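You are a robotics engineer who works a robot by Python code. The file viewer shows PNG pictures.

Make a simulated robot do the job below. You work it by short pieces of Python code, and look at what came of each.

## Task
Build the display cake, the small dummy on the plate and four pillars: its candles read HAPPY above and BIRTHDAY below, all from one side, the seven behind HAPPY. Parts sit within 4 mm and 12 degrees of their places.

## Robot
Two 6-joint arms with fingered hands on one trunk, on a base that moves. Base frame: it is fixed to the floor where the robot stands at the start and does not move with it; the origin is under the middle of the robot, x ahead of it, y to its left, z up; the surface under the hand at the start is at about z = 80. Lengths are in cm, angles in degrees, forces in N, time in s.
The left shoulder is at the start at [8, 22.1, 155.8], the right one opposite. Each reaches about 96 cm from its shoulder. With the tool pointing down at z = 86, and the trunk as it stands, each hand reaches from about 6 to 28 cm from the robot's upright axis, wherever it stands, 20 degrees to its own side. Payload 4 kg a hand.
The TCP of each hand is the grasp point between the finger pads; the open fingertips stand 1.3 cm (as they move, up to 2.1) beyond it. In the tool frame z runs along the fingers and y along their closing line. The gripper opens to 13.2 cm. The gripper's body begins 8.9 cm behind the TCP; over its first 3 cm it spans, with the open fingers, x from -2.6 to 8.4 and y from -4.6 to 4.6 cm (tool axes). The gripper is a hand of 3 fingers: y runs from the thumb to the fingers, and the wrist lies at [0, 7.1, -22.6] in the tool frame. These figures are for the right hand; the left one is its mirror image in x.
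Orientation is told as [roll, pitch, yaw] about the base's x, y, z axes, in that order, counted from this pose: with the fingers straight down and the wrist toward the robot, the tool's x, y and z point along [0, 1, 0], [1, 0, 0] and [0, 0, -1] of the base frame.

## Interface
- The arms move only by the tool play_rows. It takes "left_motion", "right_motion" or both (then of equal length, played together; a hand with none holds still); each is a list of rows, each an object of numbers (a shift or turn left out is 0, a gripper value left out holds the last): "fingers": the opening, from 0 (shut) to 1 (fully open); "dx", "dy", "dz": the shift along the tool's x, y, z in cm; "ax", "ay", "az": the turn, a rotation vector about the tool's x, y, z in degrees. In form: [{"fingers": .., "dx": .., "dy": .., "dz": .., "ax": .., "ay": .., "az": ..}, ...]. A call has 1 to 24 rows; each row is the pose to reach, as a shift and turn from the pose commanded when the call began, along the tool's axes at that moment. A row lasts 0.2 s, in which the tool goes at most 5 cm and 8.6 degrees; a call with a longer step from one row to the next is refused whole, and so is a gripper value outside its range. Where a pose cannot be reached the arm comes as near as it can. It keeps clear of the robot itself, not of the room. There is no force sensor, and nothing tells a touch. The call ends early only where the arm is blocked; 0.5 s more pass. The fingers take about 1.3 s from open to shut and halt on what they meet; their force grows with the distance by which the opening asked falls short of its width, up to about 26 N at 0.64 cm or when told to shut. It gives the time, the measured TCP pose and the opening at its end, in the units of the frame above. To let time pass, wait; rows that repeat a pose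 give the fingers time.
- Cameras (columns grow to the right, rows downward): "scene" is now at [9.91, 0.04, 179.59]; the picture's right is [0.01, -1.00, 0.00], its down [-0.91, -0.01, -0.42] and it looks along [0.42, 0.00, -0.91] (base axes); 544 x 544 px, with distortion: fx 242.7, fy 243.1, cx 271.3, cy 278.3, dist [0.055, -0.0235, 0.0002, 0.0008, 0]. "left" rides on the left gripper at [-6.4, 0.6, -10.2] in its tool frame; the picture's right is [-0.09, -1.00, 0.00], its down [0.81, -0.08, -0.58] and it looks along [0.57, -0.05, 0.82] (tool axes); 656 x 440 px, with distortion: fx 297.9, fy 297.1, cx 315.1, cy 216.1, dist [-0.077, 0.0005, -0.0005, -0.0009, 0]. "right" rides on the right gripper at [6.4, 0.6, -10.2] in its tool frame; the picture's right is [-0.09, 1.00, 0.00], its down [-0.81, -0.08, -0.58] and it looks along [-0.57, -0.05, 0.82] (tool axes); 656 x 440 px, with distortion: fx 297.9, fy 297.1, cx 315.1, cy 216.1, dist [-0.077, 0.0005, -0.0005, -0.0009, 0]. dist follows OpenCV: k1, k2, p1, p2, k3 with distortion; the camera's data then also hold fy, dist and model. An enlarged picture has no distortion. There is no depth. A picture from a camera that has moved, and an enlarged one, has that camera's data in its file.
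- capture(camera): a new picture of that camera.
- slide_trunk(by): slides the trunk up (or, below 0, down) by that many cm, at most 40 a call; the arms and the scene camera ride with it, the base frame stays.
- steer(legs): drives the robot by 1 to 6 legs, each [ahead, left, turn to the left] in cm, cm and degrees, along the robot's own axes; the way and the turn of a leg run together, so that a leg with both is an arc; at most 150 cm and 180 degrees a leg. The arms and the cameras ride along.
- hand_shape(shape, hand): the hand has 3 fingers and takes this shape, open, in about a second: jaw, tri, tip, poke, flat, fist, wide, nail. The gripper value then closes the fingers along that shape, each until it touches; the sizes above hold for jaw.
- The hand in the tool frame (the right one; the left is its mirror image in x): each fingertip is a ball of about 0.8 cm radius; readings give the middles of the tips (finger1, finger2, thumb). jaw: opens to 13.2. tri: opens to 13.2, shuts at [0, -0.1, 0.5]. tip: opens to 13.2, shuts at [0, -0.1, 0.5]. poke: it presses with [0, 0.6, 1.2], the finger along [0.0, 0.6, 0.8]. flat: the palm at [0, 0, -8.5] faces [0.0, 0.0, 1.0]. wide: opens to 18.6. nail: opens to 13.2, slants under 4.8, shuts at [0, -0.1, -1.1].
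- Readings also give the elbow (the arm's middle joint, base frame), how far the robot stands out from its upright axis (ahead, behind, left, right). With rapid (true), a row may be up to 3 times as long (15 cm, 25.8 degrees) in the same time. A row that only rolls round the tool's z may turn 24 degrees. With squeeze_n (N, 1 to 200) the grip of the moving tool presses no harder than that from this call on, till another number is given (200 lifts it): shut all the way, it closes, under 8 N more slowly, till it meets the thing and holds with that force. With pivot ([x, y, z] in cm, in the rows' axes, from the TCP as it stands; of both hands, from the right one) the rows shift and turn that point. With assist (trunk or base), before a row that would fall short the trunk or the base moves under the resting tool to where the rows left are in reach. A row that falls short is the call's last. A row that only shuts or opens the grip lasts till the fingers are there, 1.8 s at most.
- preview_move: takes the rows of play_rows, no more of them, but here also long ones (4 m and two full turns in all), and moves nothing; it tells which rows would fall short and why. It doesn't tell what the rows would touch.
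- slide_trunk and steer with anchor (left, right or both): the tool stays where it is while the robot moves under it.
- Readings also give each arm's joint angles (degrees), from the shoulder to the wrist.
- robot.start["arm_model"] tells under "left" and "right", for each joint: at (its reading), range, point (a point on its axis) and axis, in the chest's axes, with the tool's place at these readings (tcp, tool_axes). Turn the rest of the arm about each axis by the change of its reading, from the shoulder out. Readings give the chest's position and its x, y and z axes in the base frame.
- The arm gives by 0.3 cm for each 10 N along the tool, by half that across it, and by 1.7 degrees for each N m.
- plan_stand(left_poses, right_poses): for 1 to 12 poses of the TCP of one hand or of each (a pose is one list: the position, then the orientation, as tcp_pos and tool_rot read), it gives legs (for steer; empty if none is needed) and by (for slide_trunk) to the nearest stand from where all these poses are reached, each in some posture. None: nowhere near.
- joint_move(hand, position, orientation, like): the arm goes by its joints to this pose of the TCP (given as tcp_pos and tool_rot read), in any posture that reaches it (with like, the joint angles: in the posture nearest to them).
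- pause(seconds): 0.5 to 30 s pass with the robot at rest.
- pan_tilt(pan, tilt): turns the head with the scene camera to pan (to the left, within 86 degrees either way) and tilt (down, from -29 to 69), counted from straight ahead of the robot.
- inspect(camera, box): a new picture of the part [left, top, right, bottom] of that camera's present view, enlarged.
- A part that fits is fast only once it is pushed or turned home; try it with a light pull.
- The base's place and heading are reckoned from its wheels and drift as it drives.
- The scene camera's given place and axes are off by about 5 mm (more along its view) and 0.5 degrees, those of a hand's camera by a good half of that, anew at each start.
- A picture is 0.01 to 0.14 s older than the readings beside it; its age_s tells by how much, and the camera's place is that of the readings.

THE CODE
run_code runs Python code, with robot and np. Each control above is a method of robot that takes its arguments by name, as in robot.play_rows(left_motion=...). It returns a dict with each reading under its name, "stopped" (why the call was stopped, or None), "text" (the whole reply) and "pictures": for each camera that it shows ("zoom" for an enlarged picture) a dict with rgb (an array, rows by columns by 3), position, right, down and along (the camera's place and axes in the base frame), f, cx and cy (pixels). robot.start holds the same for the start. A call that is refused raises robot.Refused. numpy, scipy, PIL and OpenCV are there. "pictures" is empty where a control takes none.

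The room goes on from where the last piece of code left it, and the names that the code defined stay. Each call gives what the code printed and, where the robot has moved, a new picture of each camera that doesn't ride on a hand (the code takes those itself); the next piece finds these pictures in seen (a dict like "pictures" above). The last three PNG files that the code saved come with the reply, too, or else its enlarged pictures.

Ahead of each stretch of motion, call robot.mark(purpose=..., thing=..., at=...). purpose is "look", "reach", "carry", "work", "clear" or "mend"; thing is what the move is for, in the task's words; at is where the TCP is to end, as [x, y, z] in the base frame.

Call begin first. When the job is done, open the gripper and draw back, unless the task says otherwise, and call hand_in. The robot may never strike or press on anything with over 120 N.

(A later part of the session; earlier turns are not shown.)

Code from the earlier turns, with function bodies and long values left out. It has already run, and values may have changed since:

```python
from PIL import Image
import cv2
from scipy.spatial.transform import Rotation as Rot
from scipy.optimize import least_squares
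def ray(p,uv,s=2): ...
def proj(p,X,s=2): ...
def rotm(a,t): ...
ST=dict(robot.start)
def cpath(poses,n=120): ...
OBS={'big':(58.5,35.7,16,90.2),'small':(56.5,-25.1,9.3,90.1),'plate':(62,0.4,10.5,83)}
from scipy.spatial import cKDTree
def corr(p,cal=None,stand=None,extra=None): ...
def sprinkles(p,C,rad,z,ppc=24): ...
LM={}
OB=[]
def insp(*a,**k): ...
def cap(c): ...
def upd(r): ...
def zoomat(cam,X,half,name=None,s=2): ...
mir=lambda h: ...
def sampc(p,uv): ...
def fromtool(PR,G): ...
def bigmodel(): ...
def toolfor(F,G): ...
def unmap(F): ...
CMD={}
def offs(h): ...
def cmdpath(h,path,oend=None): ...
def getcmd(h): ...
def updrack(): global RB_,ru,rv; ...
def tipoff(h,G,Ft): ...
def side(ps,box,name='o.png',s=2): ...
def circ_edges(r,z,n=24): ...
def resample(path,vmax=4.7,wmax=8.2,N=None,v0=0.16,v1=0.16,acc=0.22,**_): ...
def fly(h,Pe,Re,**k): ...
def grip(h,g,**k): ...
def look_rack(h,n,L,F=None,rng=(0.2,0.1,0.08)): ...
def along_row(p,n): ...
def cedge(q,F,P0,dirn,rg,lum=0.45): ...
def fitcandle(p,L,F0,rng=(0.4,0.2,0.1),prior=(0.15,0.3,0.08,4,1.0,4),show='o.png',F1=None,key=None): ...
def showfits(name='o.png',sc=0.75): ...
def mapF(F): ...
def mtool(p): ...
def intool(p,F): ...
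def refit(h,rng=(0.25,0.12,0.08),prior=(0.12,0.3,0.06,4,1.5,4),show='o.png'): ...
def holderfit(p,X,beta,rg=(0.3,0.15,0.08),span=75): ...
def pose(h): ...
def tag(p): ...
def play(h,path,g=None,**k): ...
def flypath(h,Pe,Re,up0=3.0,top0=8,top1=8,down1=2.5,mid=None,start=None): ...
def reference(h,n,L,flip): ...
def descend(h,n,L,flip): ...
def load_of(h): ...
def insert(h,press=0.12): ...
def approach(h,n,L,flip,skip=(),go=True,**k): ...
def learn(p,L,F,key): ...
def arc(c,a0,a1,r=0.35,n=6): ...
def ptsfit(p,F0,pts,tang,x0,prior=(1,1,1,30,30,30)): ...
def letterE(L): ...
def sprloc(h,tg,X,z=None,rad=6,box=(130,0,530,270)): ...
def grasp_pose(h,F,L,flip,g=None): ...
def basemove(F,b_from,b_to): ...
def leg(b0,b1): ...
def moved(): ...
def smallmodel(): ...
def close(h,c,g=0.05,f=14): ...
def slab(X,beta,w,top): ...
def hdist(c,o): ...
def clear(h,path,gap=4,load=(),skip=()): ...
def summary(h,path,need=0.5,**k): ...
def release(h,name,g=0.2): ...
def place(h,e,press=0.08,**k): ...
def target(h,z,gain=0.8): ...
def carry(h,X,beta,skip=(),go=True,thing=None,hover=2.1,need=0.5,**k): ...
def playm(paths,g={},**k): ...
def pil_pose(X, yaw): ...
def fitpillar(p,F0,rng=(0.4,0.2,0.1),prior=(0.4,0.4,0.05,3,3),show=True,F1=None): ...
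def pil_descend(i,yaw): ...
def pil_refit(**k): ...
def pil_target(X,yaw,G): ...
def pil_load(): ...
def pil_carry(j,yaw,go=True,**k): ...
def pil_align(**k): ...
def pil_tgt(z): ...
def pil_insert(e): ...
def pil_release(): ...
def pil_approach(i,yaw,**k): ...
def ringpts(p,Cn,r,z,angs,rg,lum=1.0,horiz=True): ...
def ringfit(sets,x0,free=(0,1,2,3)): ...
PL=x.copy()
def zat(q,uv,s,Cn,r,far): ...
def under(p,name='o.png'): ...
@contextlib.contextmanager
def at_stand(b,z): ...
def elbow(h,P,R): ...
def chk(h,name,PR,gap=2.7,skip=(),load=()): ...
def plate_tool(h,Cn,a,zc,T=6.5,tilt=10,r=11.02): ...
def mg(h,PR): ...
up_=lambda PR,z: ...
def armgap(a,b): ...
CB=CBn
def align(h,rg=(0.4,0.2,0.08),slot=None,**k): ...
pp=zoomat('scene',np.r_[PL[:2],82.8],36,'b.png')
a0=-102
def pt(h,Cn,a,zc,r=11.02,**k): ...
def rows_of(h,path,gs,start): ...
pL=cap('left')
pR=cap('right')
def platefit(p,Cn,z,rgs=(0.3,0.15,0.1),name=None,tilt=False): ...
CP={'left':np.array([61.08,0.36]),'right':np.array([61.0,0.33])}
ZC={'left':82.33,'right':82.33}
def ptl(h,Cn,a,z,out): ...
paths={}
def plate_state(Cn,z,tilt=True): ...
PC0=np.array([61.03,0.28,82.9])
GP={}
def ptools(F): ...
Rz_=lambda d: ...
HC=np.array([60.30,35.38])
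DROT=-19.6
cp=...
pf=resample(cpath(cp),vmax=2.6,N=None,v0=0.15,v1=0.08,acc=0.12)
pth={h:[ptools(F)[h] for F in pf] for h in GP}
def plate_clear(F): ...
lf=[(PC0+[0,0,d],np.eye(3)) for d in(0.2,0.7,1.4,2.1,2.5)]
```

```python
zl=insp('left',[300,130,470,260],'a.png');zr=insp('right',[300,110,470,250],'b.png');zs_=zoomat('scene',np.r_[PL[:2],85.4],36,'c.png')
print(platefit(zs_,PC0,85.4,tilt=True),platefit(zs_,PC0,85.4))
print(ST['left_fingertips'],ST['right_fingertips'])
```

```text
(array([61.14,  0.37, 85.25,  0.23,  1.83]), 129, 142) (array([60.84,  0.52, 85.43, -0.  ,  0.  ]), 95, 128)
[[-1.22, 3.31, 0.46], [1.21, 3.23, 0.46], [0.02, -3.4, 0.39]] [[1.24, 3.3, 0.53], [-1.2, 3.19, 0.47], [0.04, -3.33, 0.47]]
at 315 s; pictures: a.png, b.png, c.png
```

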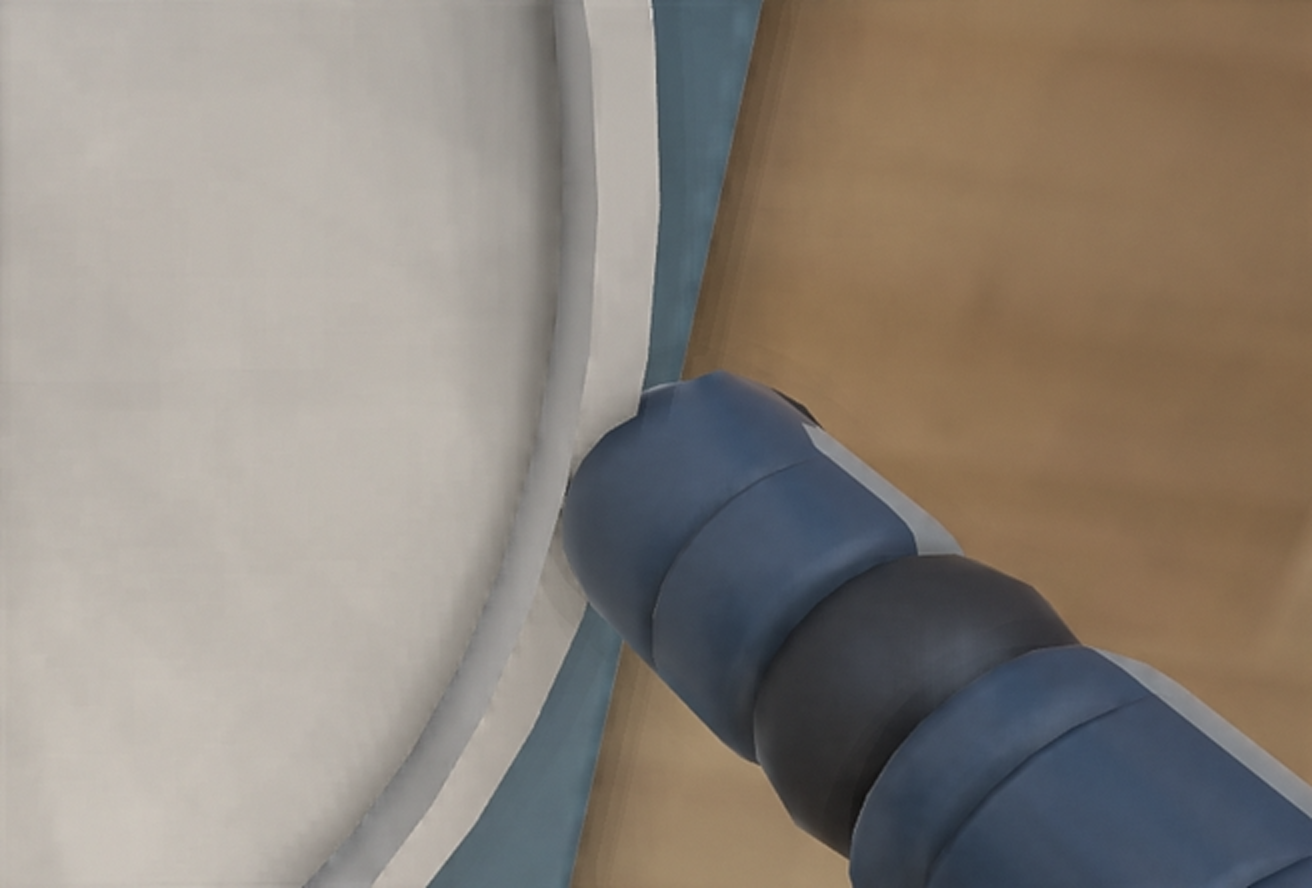

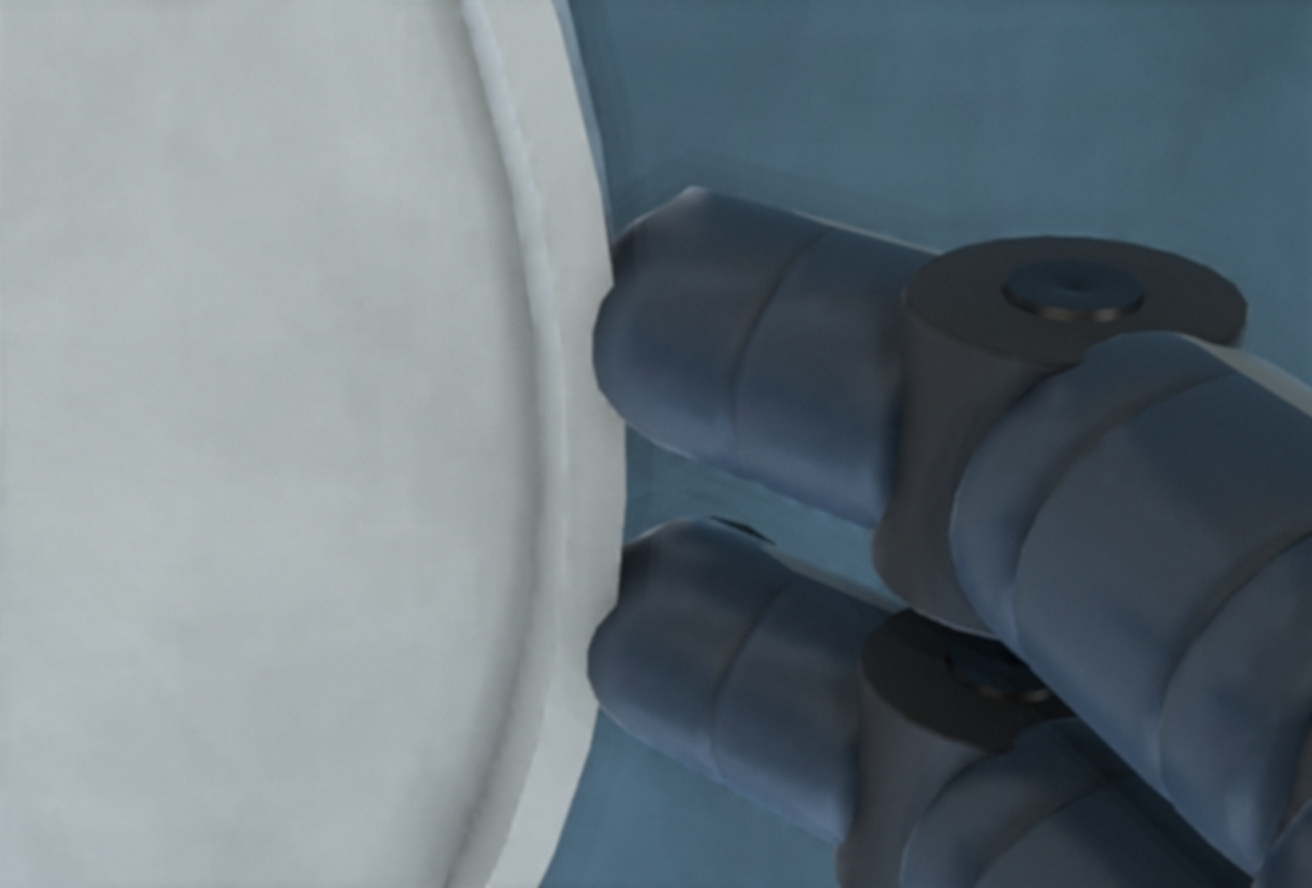

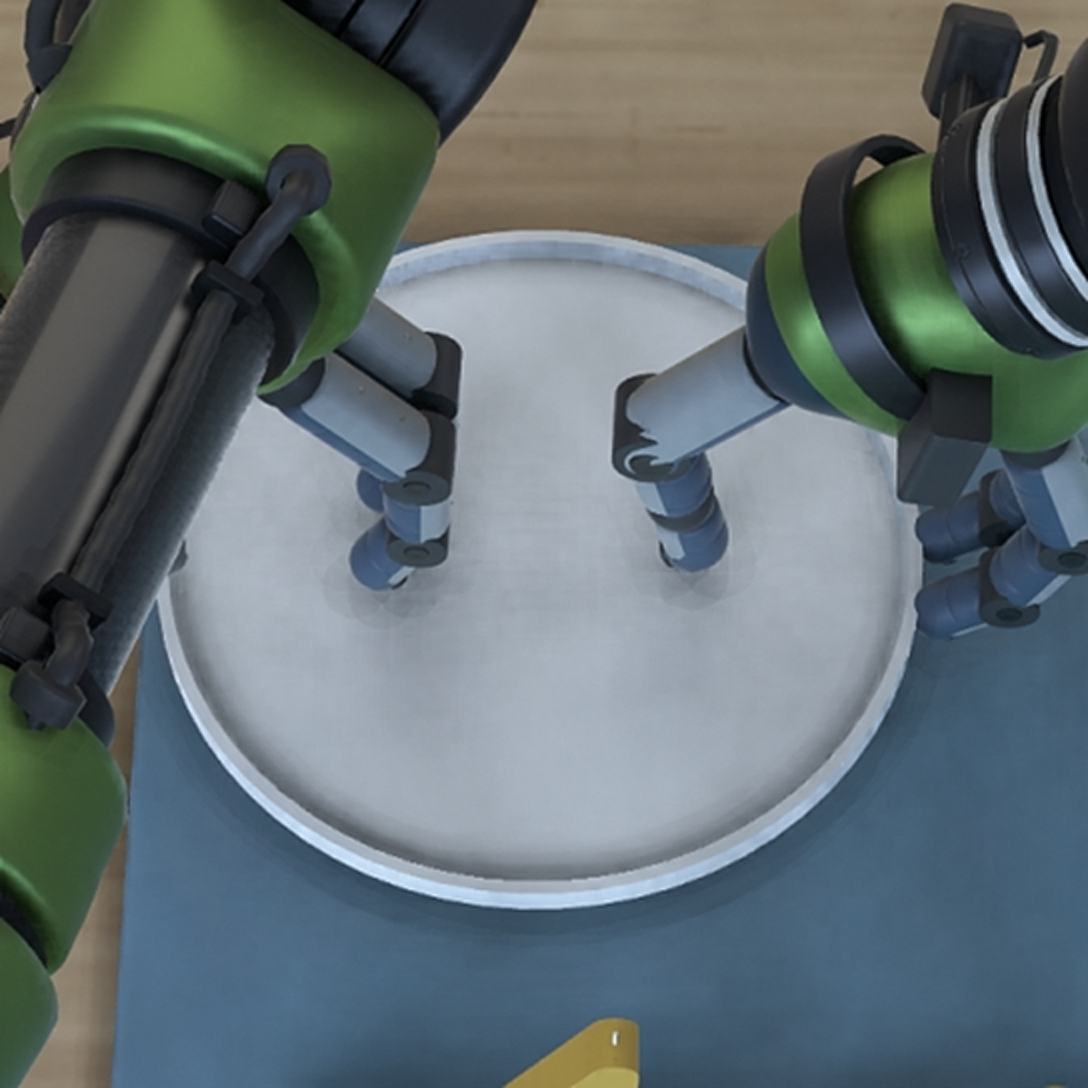

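```python
def plate_edges(p,x,rg,step=2):
    q=corr(p);H,W=p['rgb'].shape[:2];Rm=Rot.from_rotvec(np.radians([x[3],x[4],0])).as_matrix();F=(x[:3].copy(),Rm);c=Rm.T@(q['position']-F[0]);E=[]
    for a_ in np.radians(np.arange(0,360,step)):
        u=np.array([np.cos(a_),np.sin(a_),0]);out=c@u>10.22+1.5;ins=c@u<10.22-0.3
        Xm=F[0]+Rm@(10.02*u)
        if (Xm-q['position'])@q['along']<2: continue
        uv=proj(q,Xm,1)
        if not(8<uv[0]<W-8 and 8<uv[1]<H-8): continue
        col=sampc(q,proj(q,np.array([Xm,F[0]+Rm@(8.3*u-[0,0,.62])]),1)).astype(float)
        if col.min()<120 or np.ptp(col,axis=1).max()>45: continue
        for r,dz,ok in((10.22,0,ins),(10.22,-0.92,c@u>16),(9.83,0,rg<0.2)):
            if ok:
                e=cedge(q,F,r*u+[0,0,dz],u,rg,1.0)
                if e: E.append((r,dz,e[1]))
    if not E: return []
    return [(*ray(q,uv,1),r,dz,uv) for r,dz,uv in E]
def platejoint(ps,x0,rgs=(0.3,0.15,0.1),tw_=5,off=None,show=True):
    x=np.array(x0,float)
    for rg in rgs:
        Es=[plate_edges(p,x+np.r_[(off or {}).get(p['cam'],np.zeros(3)),0,0],rg) for p in ps];E=sum(Es,[]);cam=np.concatenate([[i]*len(e) for i,e in enumerate(Es)]).astype(int)
        O=np.array([e[0] for e in E]);D=np.array([e[1] for e in E]);rr=np.array([e[2] for e in E]);dz=np.array([e[3] for e in E]);n_=len(ps)
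        O=O-np.array([(off or {}).get(p['cam'],np.zeros(3)) for p in ps])[cam]
        def f(y):
            nrm=Rot.from_rotvec(np.radians([y[3],y[4],0])).as_matrix()[:,2];Oo=O+y[5:5+3*n_].reshape(-1,3)[cam];Cc=y[:3]+dz[:,None]*nrm;Xp=Oo+D*(((Cc-Oo)@nrm)/(D@nrm))[:,None]
            return np.r_[(np.linalg.norm(Xp-Cc,axis=1)-rr-y[5+3*n_:][cam]*np.sign(rr-10))/0.02,y[3:5]/tw_,y[5:5+3*n_]/0.04,y[5+3*n_:]/0.02]
        s=least_squares(f,np.r_[x,np.zeros(4*n_)],loss='cauchy');x=s.x[:5]
    good=abs(s.fun[:len(E)])<2;print('plate',x,[f"{p['cam']} {good[cam==i].sum()}/{(cam==i).sum()}" for i,p in enumerate(ps)],'cam shifts',s.x[5:5+3*n_])
    if show:
        for i,(p,nm) in enumerate(zip(ps,('a.png','b.png','c.png'))):
            im=cv2.resize(np.asarray(p['rgb']),None,fx=1.5,fy=1.5,interpolation=cv2.INTER_CUBIC)
            for e,g in zip(Es[i],good[cam==i]): cv2.circle(im,tuple(int(v*1.5+.5) for v in e[4]),1,(0,255,0) if g else (255,0,0),-1)
            Image.fromarray(im).save(nm)
    return x,s.x[5:5+3*n_].reshape(-1,3)
def tiprel(x,ps,sh):
    Rm=Rot.from_rotvec(np.radians([x[3],x[4],0])).as_matrix()
    for p,d in zip(ps,sh):
        if p['cam']=='scene': continue
        P,R=mtool(p);L=(P+d+np.array(ST[p['cam']+'_fingertips'])@R.T-x[:3])@Rm;print(p['cam'],'tips r',np.hypot(L[:,0],L[:,1]),'z-rim',L[:,2],'az',np.degrees(np.arctan2(L[:,1],L[:,0])))
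x,sh=platejoint([pL,pR,pp],[61.05,0.35,82.9,0,0],show=False)
ps=[cap('left'),cap('right'),zs_];x,sh=platejoint(ps,[61.15,0.33,85.28,0,1.8]);tiprel(x,ps,sh)
```

```text
plate [61.06  0.34 82.9   0.1   0.01] ['left 157/157', 'right 177/181', 'scene 322/322'] cam shifts [ 0.   -0.02 -0.06  0.03  0.01  0.01 -0.05  0.    0.01]
plate [61.19  0.3  85.16 -0.29  1.61] ['left 98/100', 'right 111/118', 'scene 220/220'] cam shifts [ 0.03  0.01 -0.02 -0.    0.02 -0.   -0.03 -0.03  0.08]
left tips r [ 4.26  4.33 10.71] z-rim [ 0.75  0.8  -0.23] az [94.95 62.09 77.93]
right tips r [10.64 10.56  4.07] z-rim [-0.53 -0.51  0.71] az [ -95.8  -109.03 -103.27]
at 315 s; pictures: a.png, b.png, c.png
```

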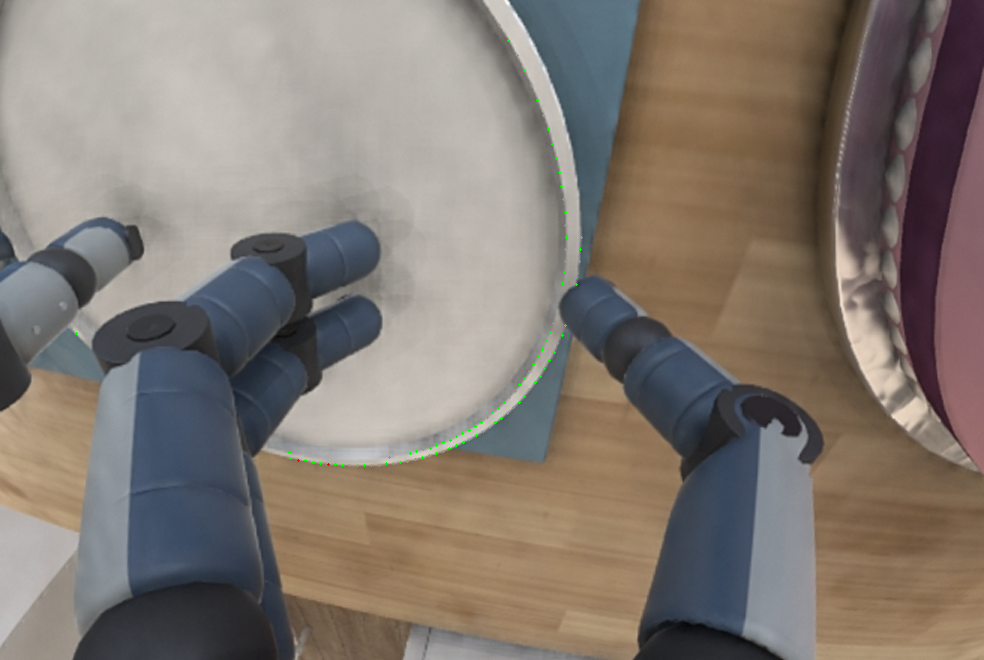

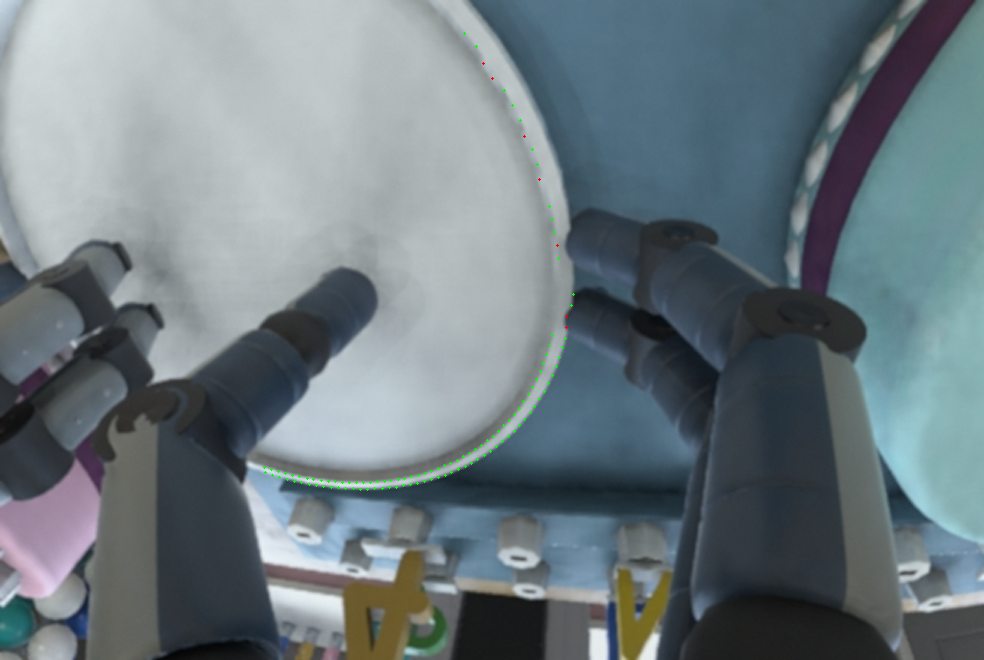

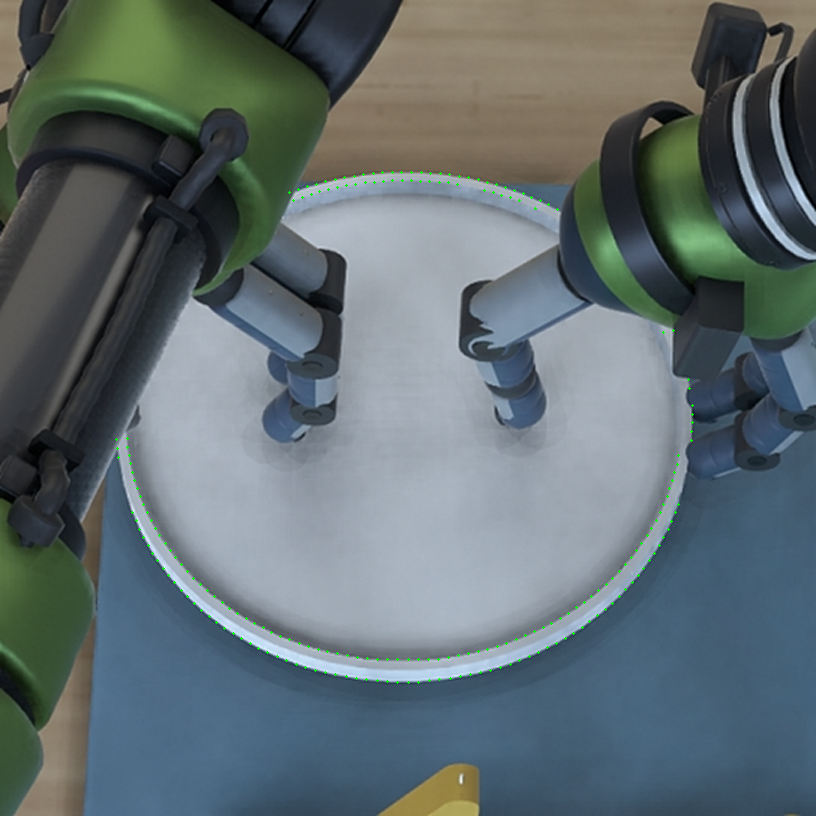

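```python
def track(p0,p1,uv,r=9,s=6):
    f=lambda p,rr:cv2.resize(cv2.getRectSubPix(np.ascontiguousarray(p['rgb']),(2*rr,2*rr),uv),None,fx=s,fy=s,interpolation=cv2.INTER_CUBIC).astype(np.float32)
    m=cv2.matchTemplate(f(p1,r+8),f(p0,r),cv2.TM_CCOEFF_NORMED);_,mx,_,l=cv2.minMaxLoc(m);return (np.array(l)/s-8).round(2),round(mx,2)
def bend(ps):
    print('left thumb',track(pL,ps[0],(420,230),14),track(pL,ps[0],(505,280),22),'right f1',track(pR,ps[1],(440,165),18),'f2',track(pR,ps[1],(425,220),14))
bend(ps)
for h in('left','right'):
    P,R=mapF(ptl(h,CP[h],a0,ZC[h],-0.56));GP[h]=(P-PC0,R)
playm({h:[ptools((PC0+[0,0,2.5],np.eye(3)))[h]] for h in GP})
ps=[cap('left'),cap('right'),zoomat('scene',np.r_[PL[:2],85.4],36)];bend(ps);x,sh=platejoint(ps,x,show=False);tiprel(x,ps,sh);print(ST['left_fingertips'],ST['right_fingertips'])
zl=insp('left',[300,130,470,260],'a.png');zr=insp('right',[300,110,470,250],'b.png')
```

```text
left thumb (array([ 1.17, -0.17]), 0.98) (array([0.83, 0.33]), 1.0) right f1 (array([ 1.  , -0.33]), 0.97) f2 (array([2.17, 0.  ]), 0.99)
left at [62.54  7.5  85.79] [  -0.1   -9.9 -101.8] gap 5.07 read-cmd [ 0.11  0.08 -0.18  0.28  0.11  0.12] t 315.2 chest z 147.39
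right at [59.43 -6.87 85.78] [  -0.1    9.9 -101.9] gap 4.95 read-cmd [ 0.04 -0.09 -0.2  -0.2   0.21 -0.06] t 315.2 chest z 147.39
left thumb (array([ 1.33, -0.17]), 0.98) (array([1. , 0.5]), 1.0) right f1 (array([ 0.83, -0.33]), 0.97) f2 (array([2.33, 0.17]), 0.99)
plate [61.13  0.32 85.1  -0.19  1.56] ['left 92/92', 'right 114/116', 'scene 217/218'] cam shifts [-0.    0.07 -0.01  0.02  0.   -0.01 -0.02 -0.03  0.03]
left tips r [ 4.22  4.27 10.66] z-rim [ 0.79  0.84 -0.2 ] az [95.41 62.12 78.02]
right tips r [10.6  10.53  4.04] z-rim [-0.47 -0.47  0.73] az [ -95.85 -108.95 -102.84]
[[-1.22, 3.31, 0.46], [1.21, 3.23, 0.46], [0.02, -3.4, 0.39]] [[1.21, 3.29, 0.51], [-1.2, 3.19, 0.47], [0.04, -3.33, 0.47]]
at 315 s; pictures: scene, a.png, b.png
```

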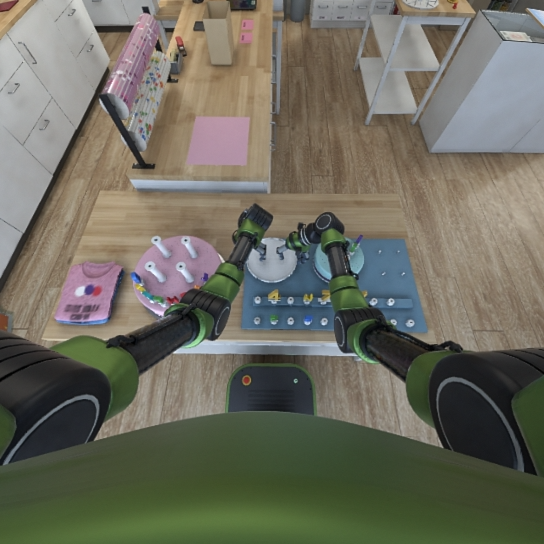

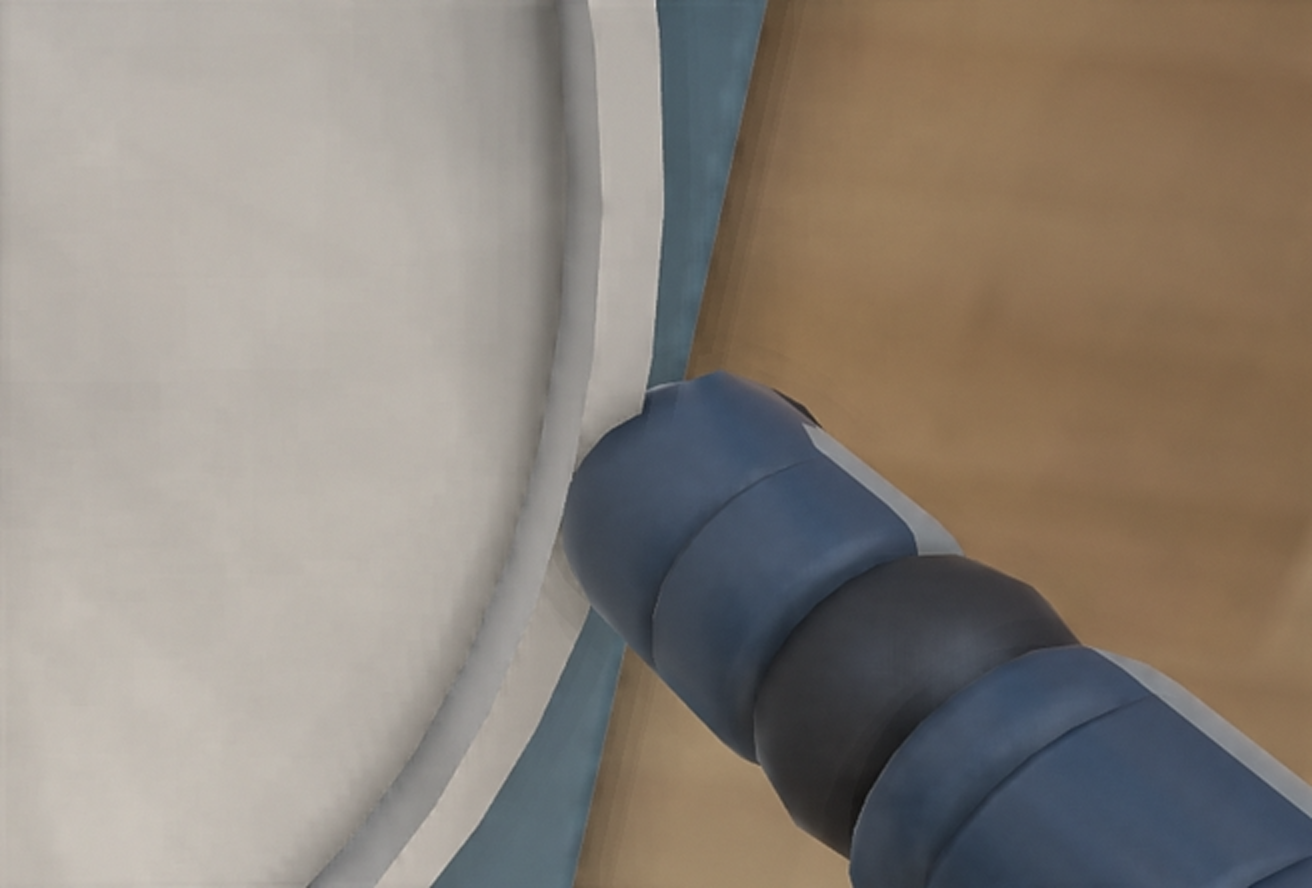

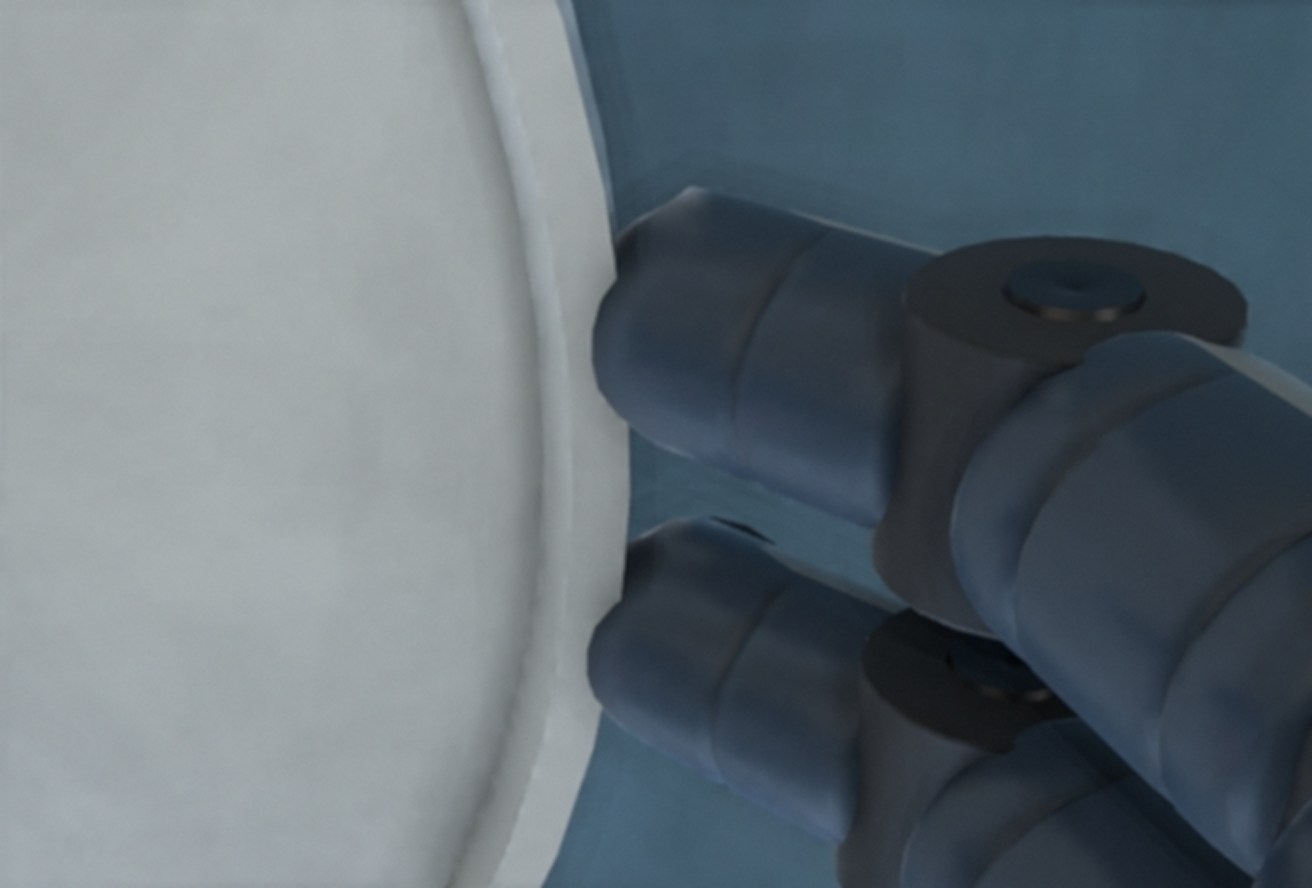

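```python
def relfit(p,x0,free=(0,1,2)):
    "plate in one hand camera, tilt held"
    x=np.array(x0,float)
    for rg in(0.25,0.15,0.1):
        E=plate_edges(p,x,rg,1);O=np.array([e[0] for e in E]);D=np.array([e[1] for e in E]);rr=np.array([e[2] for e in E]);dz=np.array([e[3] for e in E])
        def f(y):
            z=x.copy();z[list(free)]=y;nrm=Rot.from_rotvec(np.radians([z[3],z[4],0])).as_matrix()[:,2];Cc=z[:3]+dz[:,None]*nrm;Xp=O+D*(((Cc-O)@nrm)/(D@nrm))[:,None];return (np.linalg.norm(Xp-Cc,axis=1)-rr)/0.02
        s=least_squares(f,x[list(free)],loss='cauchy');x[list(free)]=s.x
    return intool(p,(x[:3],np.eye(3)))[0].round(3)
ps0=ps;zl0,zr0=zl,zr
r=upd(robot.pause(seconds=1));print(ST['t'])
ps=[cap('left'),cap('right'),zoomat('scene',np.r_[PL[:2],85.4],36)];bend(ps)
for i in(0,1): print(relfit(ps0[i],x),relfit(ps[i],x))
x,sh=platejoint(ps,x,show=False);tiprel(x,ps,sh)
zl=insp('left',[300,130,470,260],'a.png');zr=insp('right',[300,110,470,250],'b.png')
```

```text
316.2
left thumb (array([ 1. , -0.5]), 0.98) (array([0.17, 0.  ]), 1.0) right f1 (array([1.33, 0.17]), 0.98) f2 (array([2.17, 0.17]), 0.99)
[-0.04  7.2   1.85] [-0.19  7.31  1.49]
[ 0.05 -7.16  1.95] [-0.2  -7.09  2.34]
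plate [61.14  0.33 85.11 -0.76  0.13] ['left 95/97', 'right 110/114', 'scene 214/216'] cam shifts [ 0.    0.07 -0.03  0.08 -0.   -0.   -0.03 -0.02  0.04]
left tips r [ 4.2   4.26 10.65] z-rim [ 0.81  0.8  -0.18] az [95.24 61.86 78.08]
right tips r [10.61 10.53  4.05] z-rim [-0.44 -0.37  0.83] az [ -95.68 -108.78 -101.99]
at 316 s; pictures: scene, a.png, b.png
```

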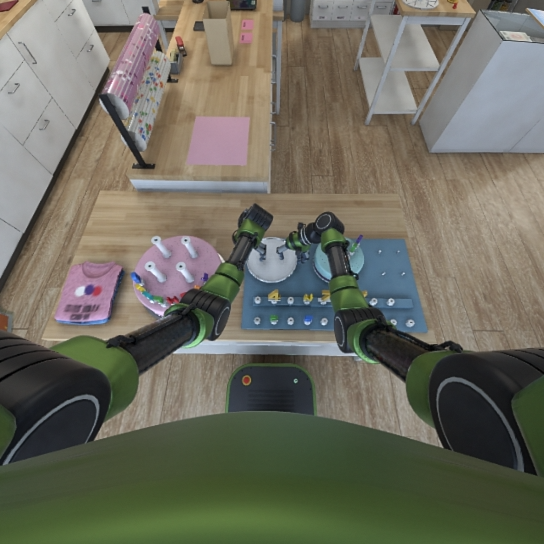

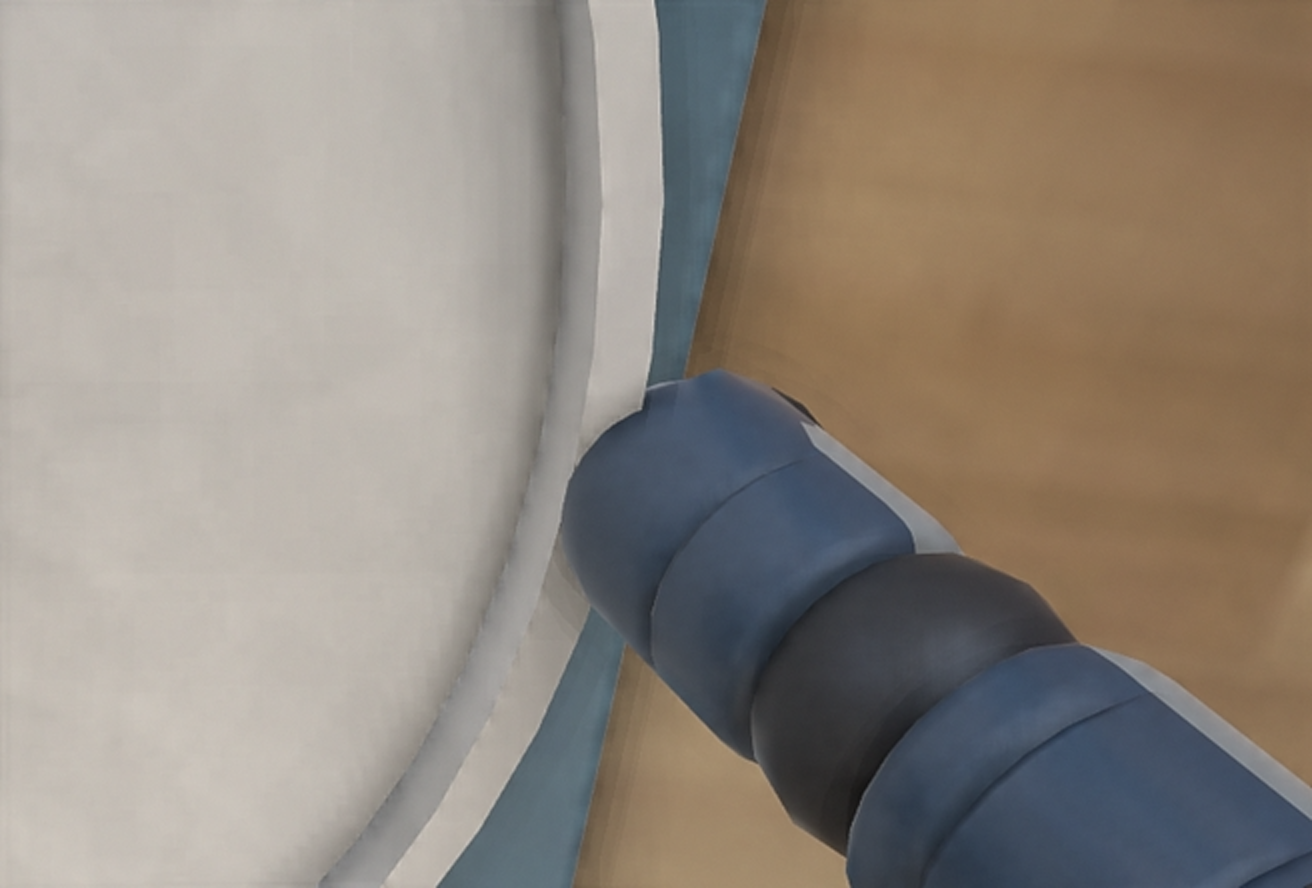

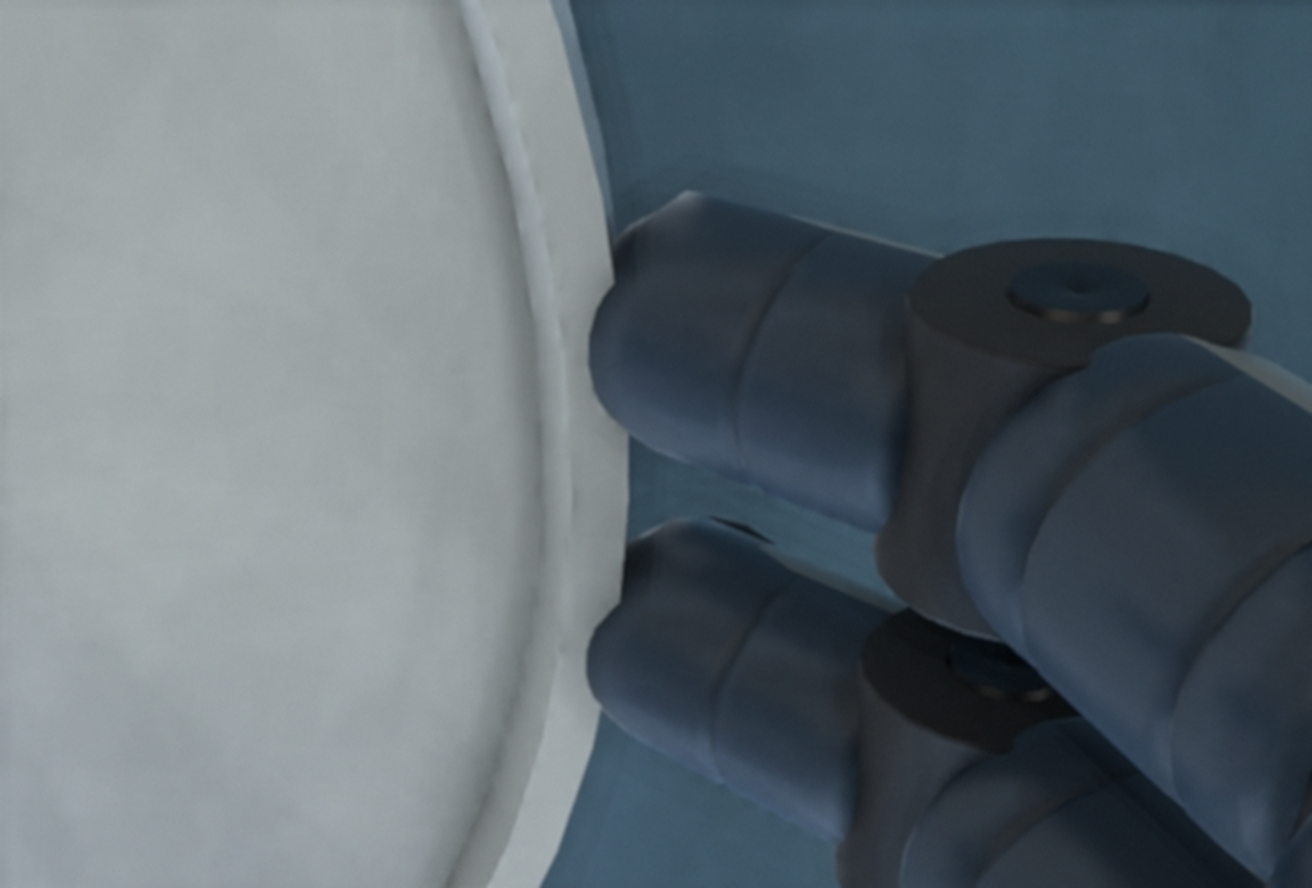

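```python
HCc=HC-[0.08,0.02]
cp=[(PC0+[0,0,2.5],np.eye(3)),(PC0+[0,0,10],Rz_(-3)),(PC0+[0,5,19],Rz_(-10)),(np.r_[60.6,14,104.7],Rz_(-15)),(np.r_[60.3,30,104.4],Rz_(DROT)),(np.r_[HCc,104.2],Rz_(DROT)),(np.r_[HCc,102.65],Rz_(DROT))]
pf=resample(cpath(cp),vmax=3.0,v0=0.15,v1=0.08,acc=0.14);print(len(pf))
pth={h:[ptools(F)[h] for F in pf] for h in GP};print(min(mg('left',l) for l in pth['left']),min(mg('right',l) for l in pth['right']),min(plate_clear(F) for F in pf[:-3]))
playm(pth);FC=pf[-1]
ps=[cap('left'),cap('right'),zoomat('scene',np.r_[HC,101],50)];bend(ps);x,sh=platejoint(ps,np.r_[HC,102.4,0,0],rgs=(0.4,0.25,0.15,0.1));tiprel(x,ps,sh)
```

```text
22
3 13 (2.3, 'peg1')
left at [ 64.05  41.84 103.14] [   0.2   -9.9 -121.4] gap 5.04 read-cmd [ 0.17  0.26  0.01 -0.03 -0.23  0.06] t 321.2 chest z 147.44
right at [ 56.08  29.22 102.94] [  -0.1    9.6 -121.2] gap 4.88 read-cmd [-0.14  0.03 -0.22 -0.31  0.31  0.31] t 321.2 chest z 147.44
left thumb (array([-0.33, -0.17]), 0.95) (array([0.5 , 0.33]), 0.98) right f1 (array([0.5 , 0.33]), 0.49) f2 (array([5.83, 4.33]), 0.84)
plate [ 60.28  35.53 102.38   1.19   0.91] ['left 101/101', 'right 100/104', 'scene 56/56'] cam shifts [ 0.03  0.    0.   -0.01  0.07 -0.02 -0.12 -0.05  0.1 ]
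left tips r [ 4.25  4.37 10.7 ] z-rim [ 0.81  0.86 -0.31] az [73.94 41.2  57.72]
right tips r [10.67 10.61  4.09] z-rim [-0.39 -0.47  0.67] az [-115.89 -129.07 -123.93]
at 321 s; pictures: scene, a.png, b.png, c.png
```

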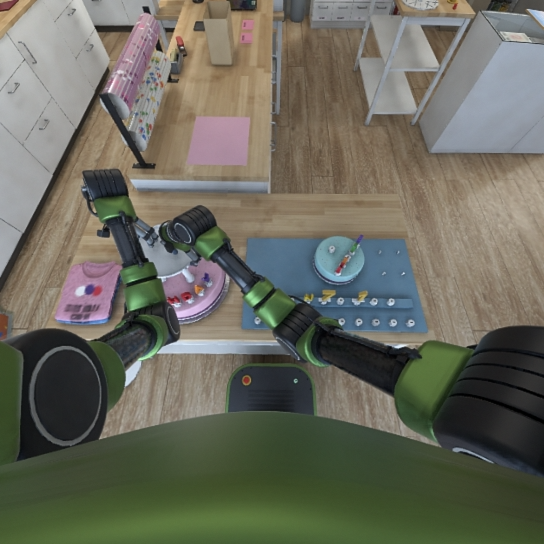

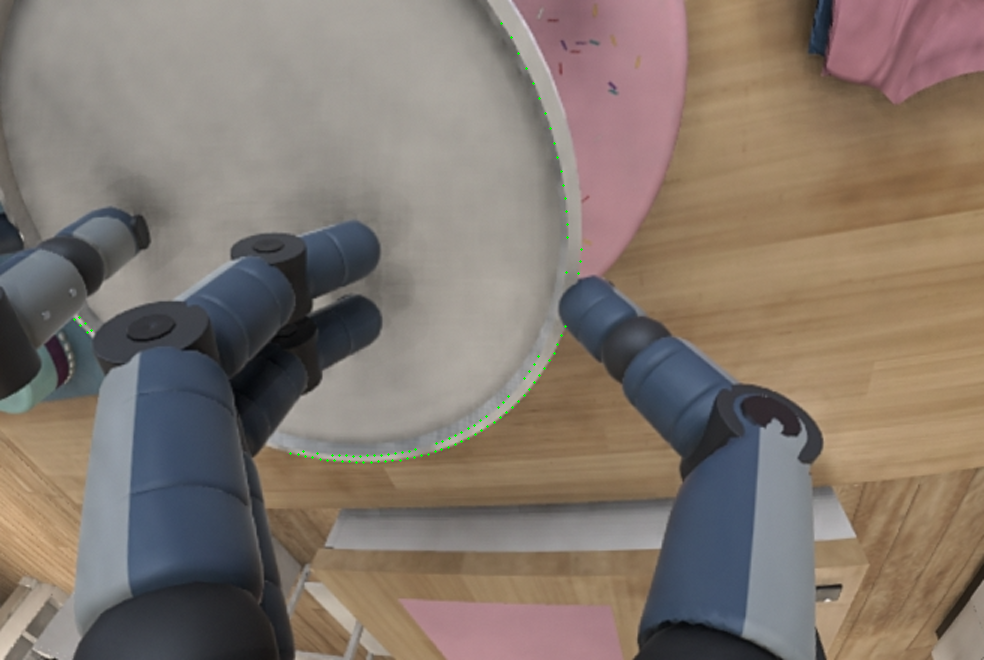

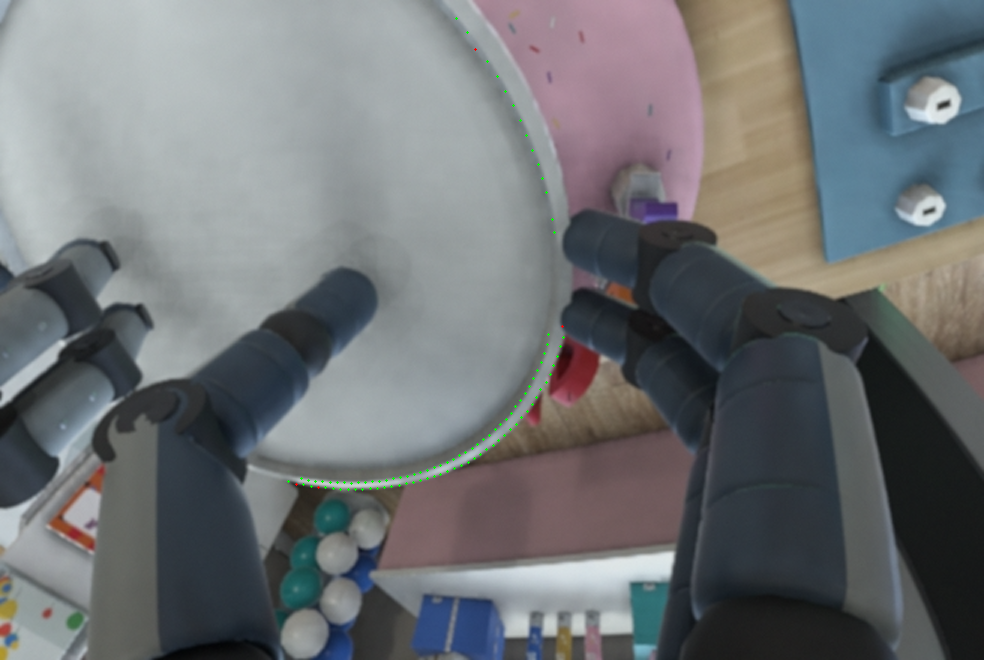

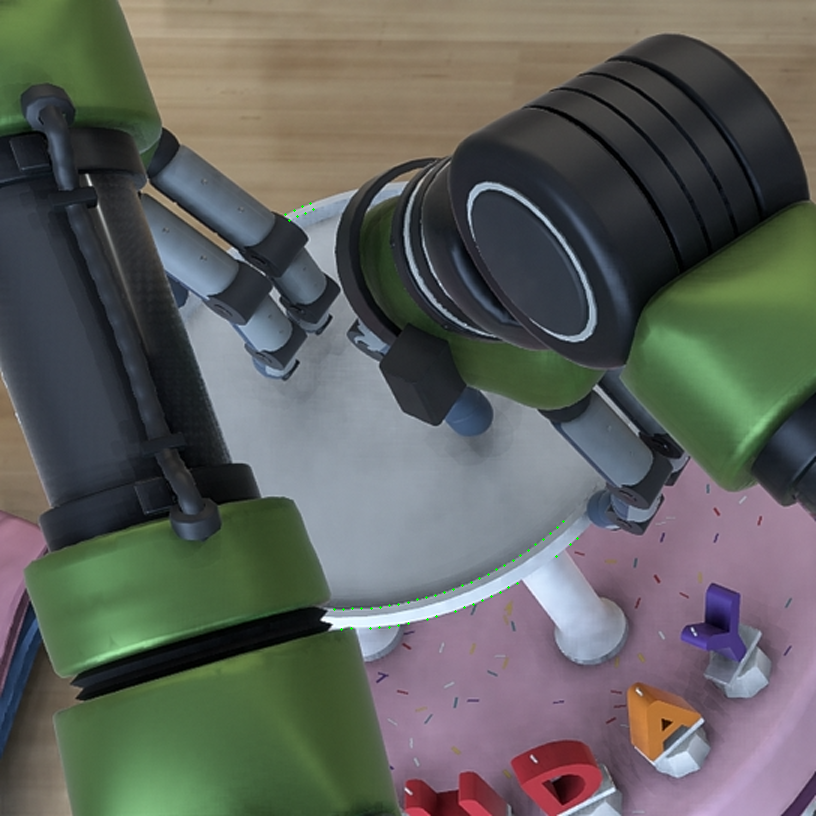

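```python
def sprshift(p,X,rad,z=89.95,tg='big'):
    names=[n for n in LM if n.startswith(tg+'#') and len({o[0]['view'][0] for o in OB if o[1]==n})>1];A=np.array([LM[n] for n in names])
    sp=sprinkles(p,X,rad,z);T=cKDTree(A[:,:2]);D=np.array([s[0][:2]-A[T.query(s[0][:2])[1],:2] for s in sp]);D=D[np.linalg.norm(D,axis=1)<0.45]
    m=D[np.argmax([(np.linalg.norm(D-d,axis=1)<0.08).sum() for d in D])];D=D[np.linalg.norm(D-m,axis=1)<0.09]
    print(p['cam'],'sprinkles',len(D),'/',len(sp),D.mean(0),D.std(0));return np.r_[D.mean(0),0]
zL=insp('left',[300,0,500,200],'a.png');zR=insp('right',[290,0,490,170],'b.png')
dd=[sprshift(p,CB,15) for p in(zL,zR,ps[2])]
x2,sh2=platejoint(ps,x,rgs=(0.15,0.1),off={p['cam']:d for p,d in zip(ps,dd)},show=False)
```

```text
left sprinkles 9 / 17 [-0.02 -0.  ] [0.01 0.01]
right sprinkles 7 / 15 [-0.19 -0.05] [0.01 0.01]
scene sprinkles 31 / 44 [ 0.02 -0.  ] [0.01 0.01]
plate [ 60.44  35.52 102.35   1.05   0.85] ['left 78/81', 'right 108/108', 'scene 62/64'] cam shifts [ 0.11 -0.   -0.   -0.    0.04 -0.02 -0.01 -0.04  0.1 ]
at 321 s; pictures: a.png, b.png
```

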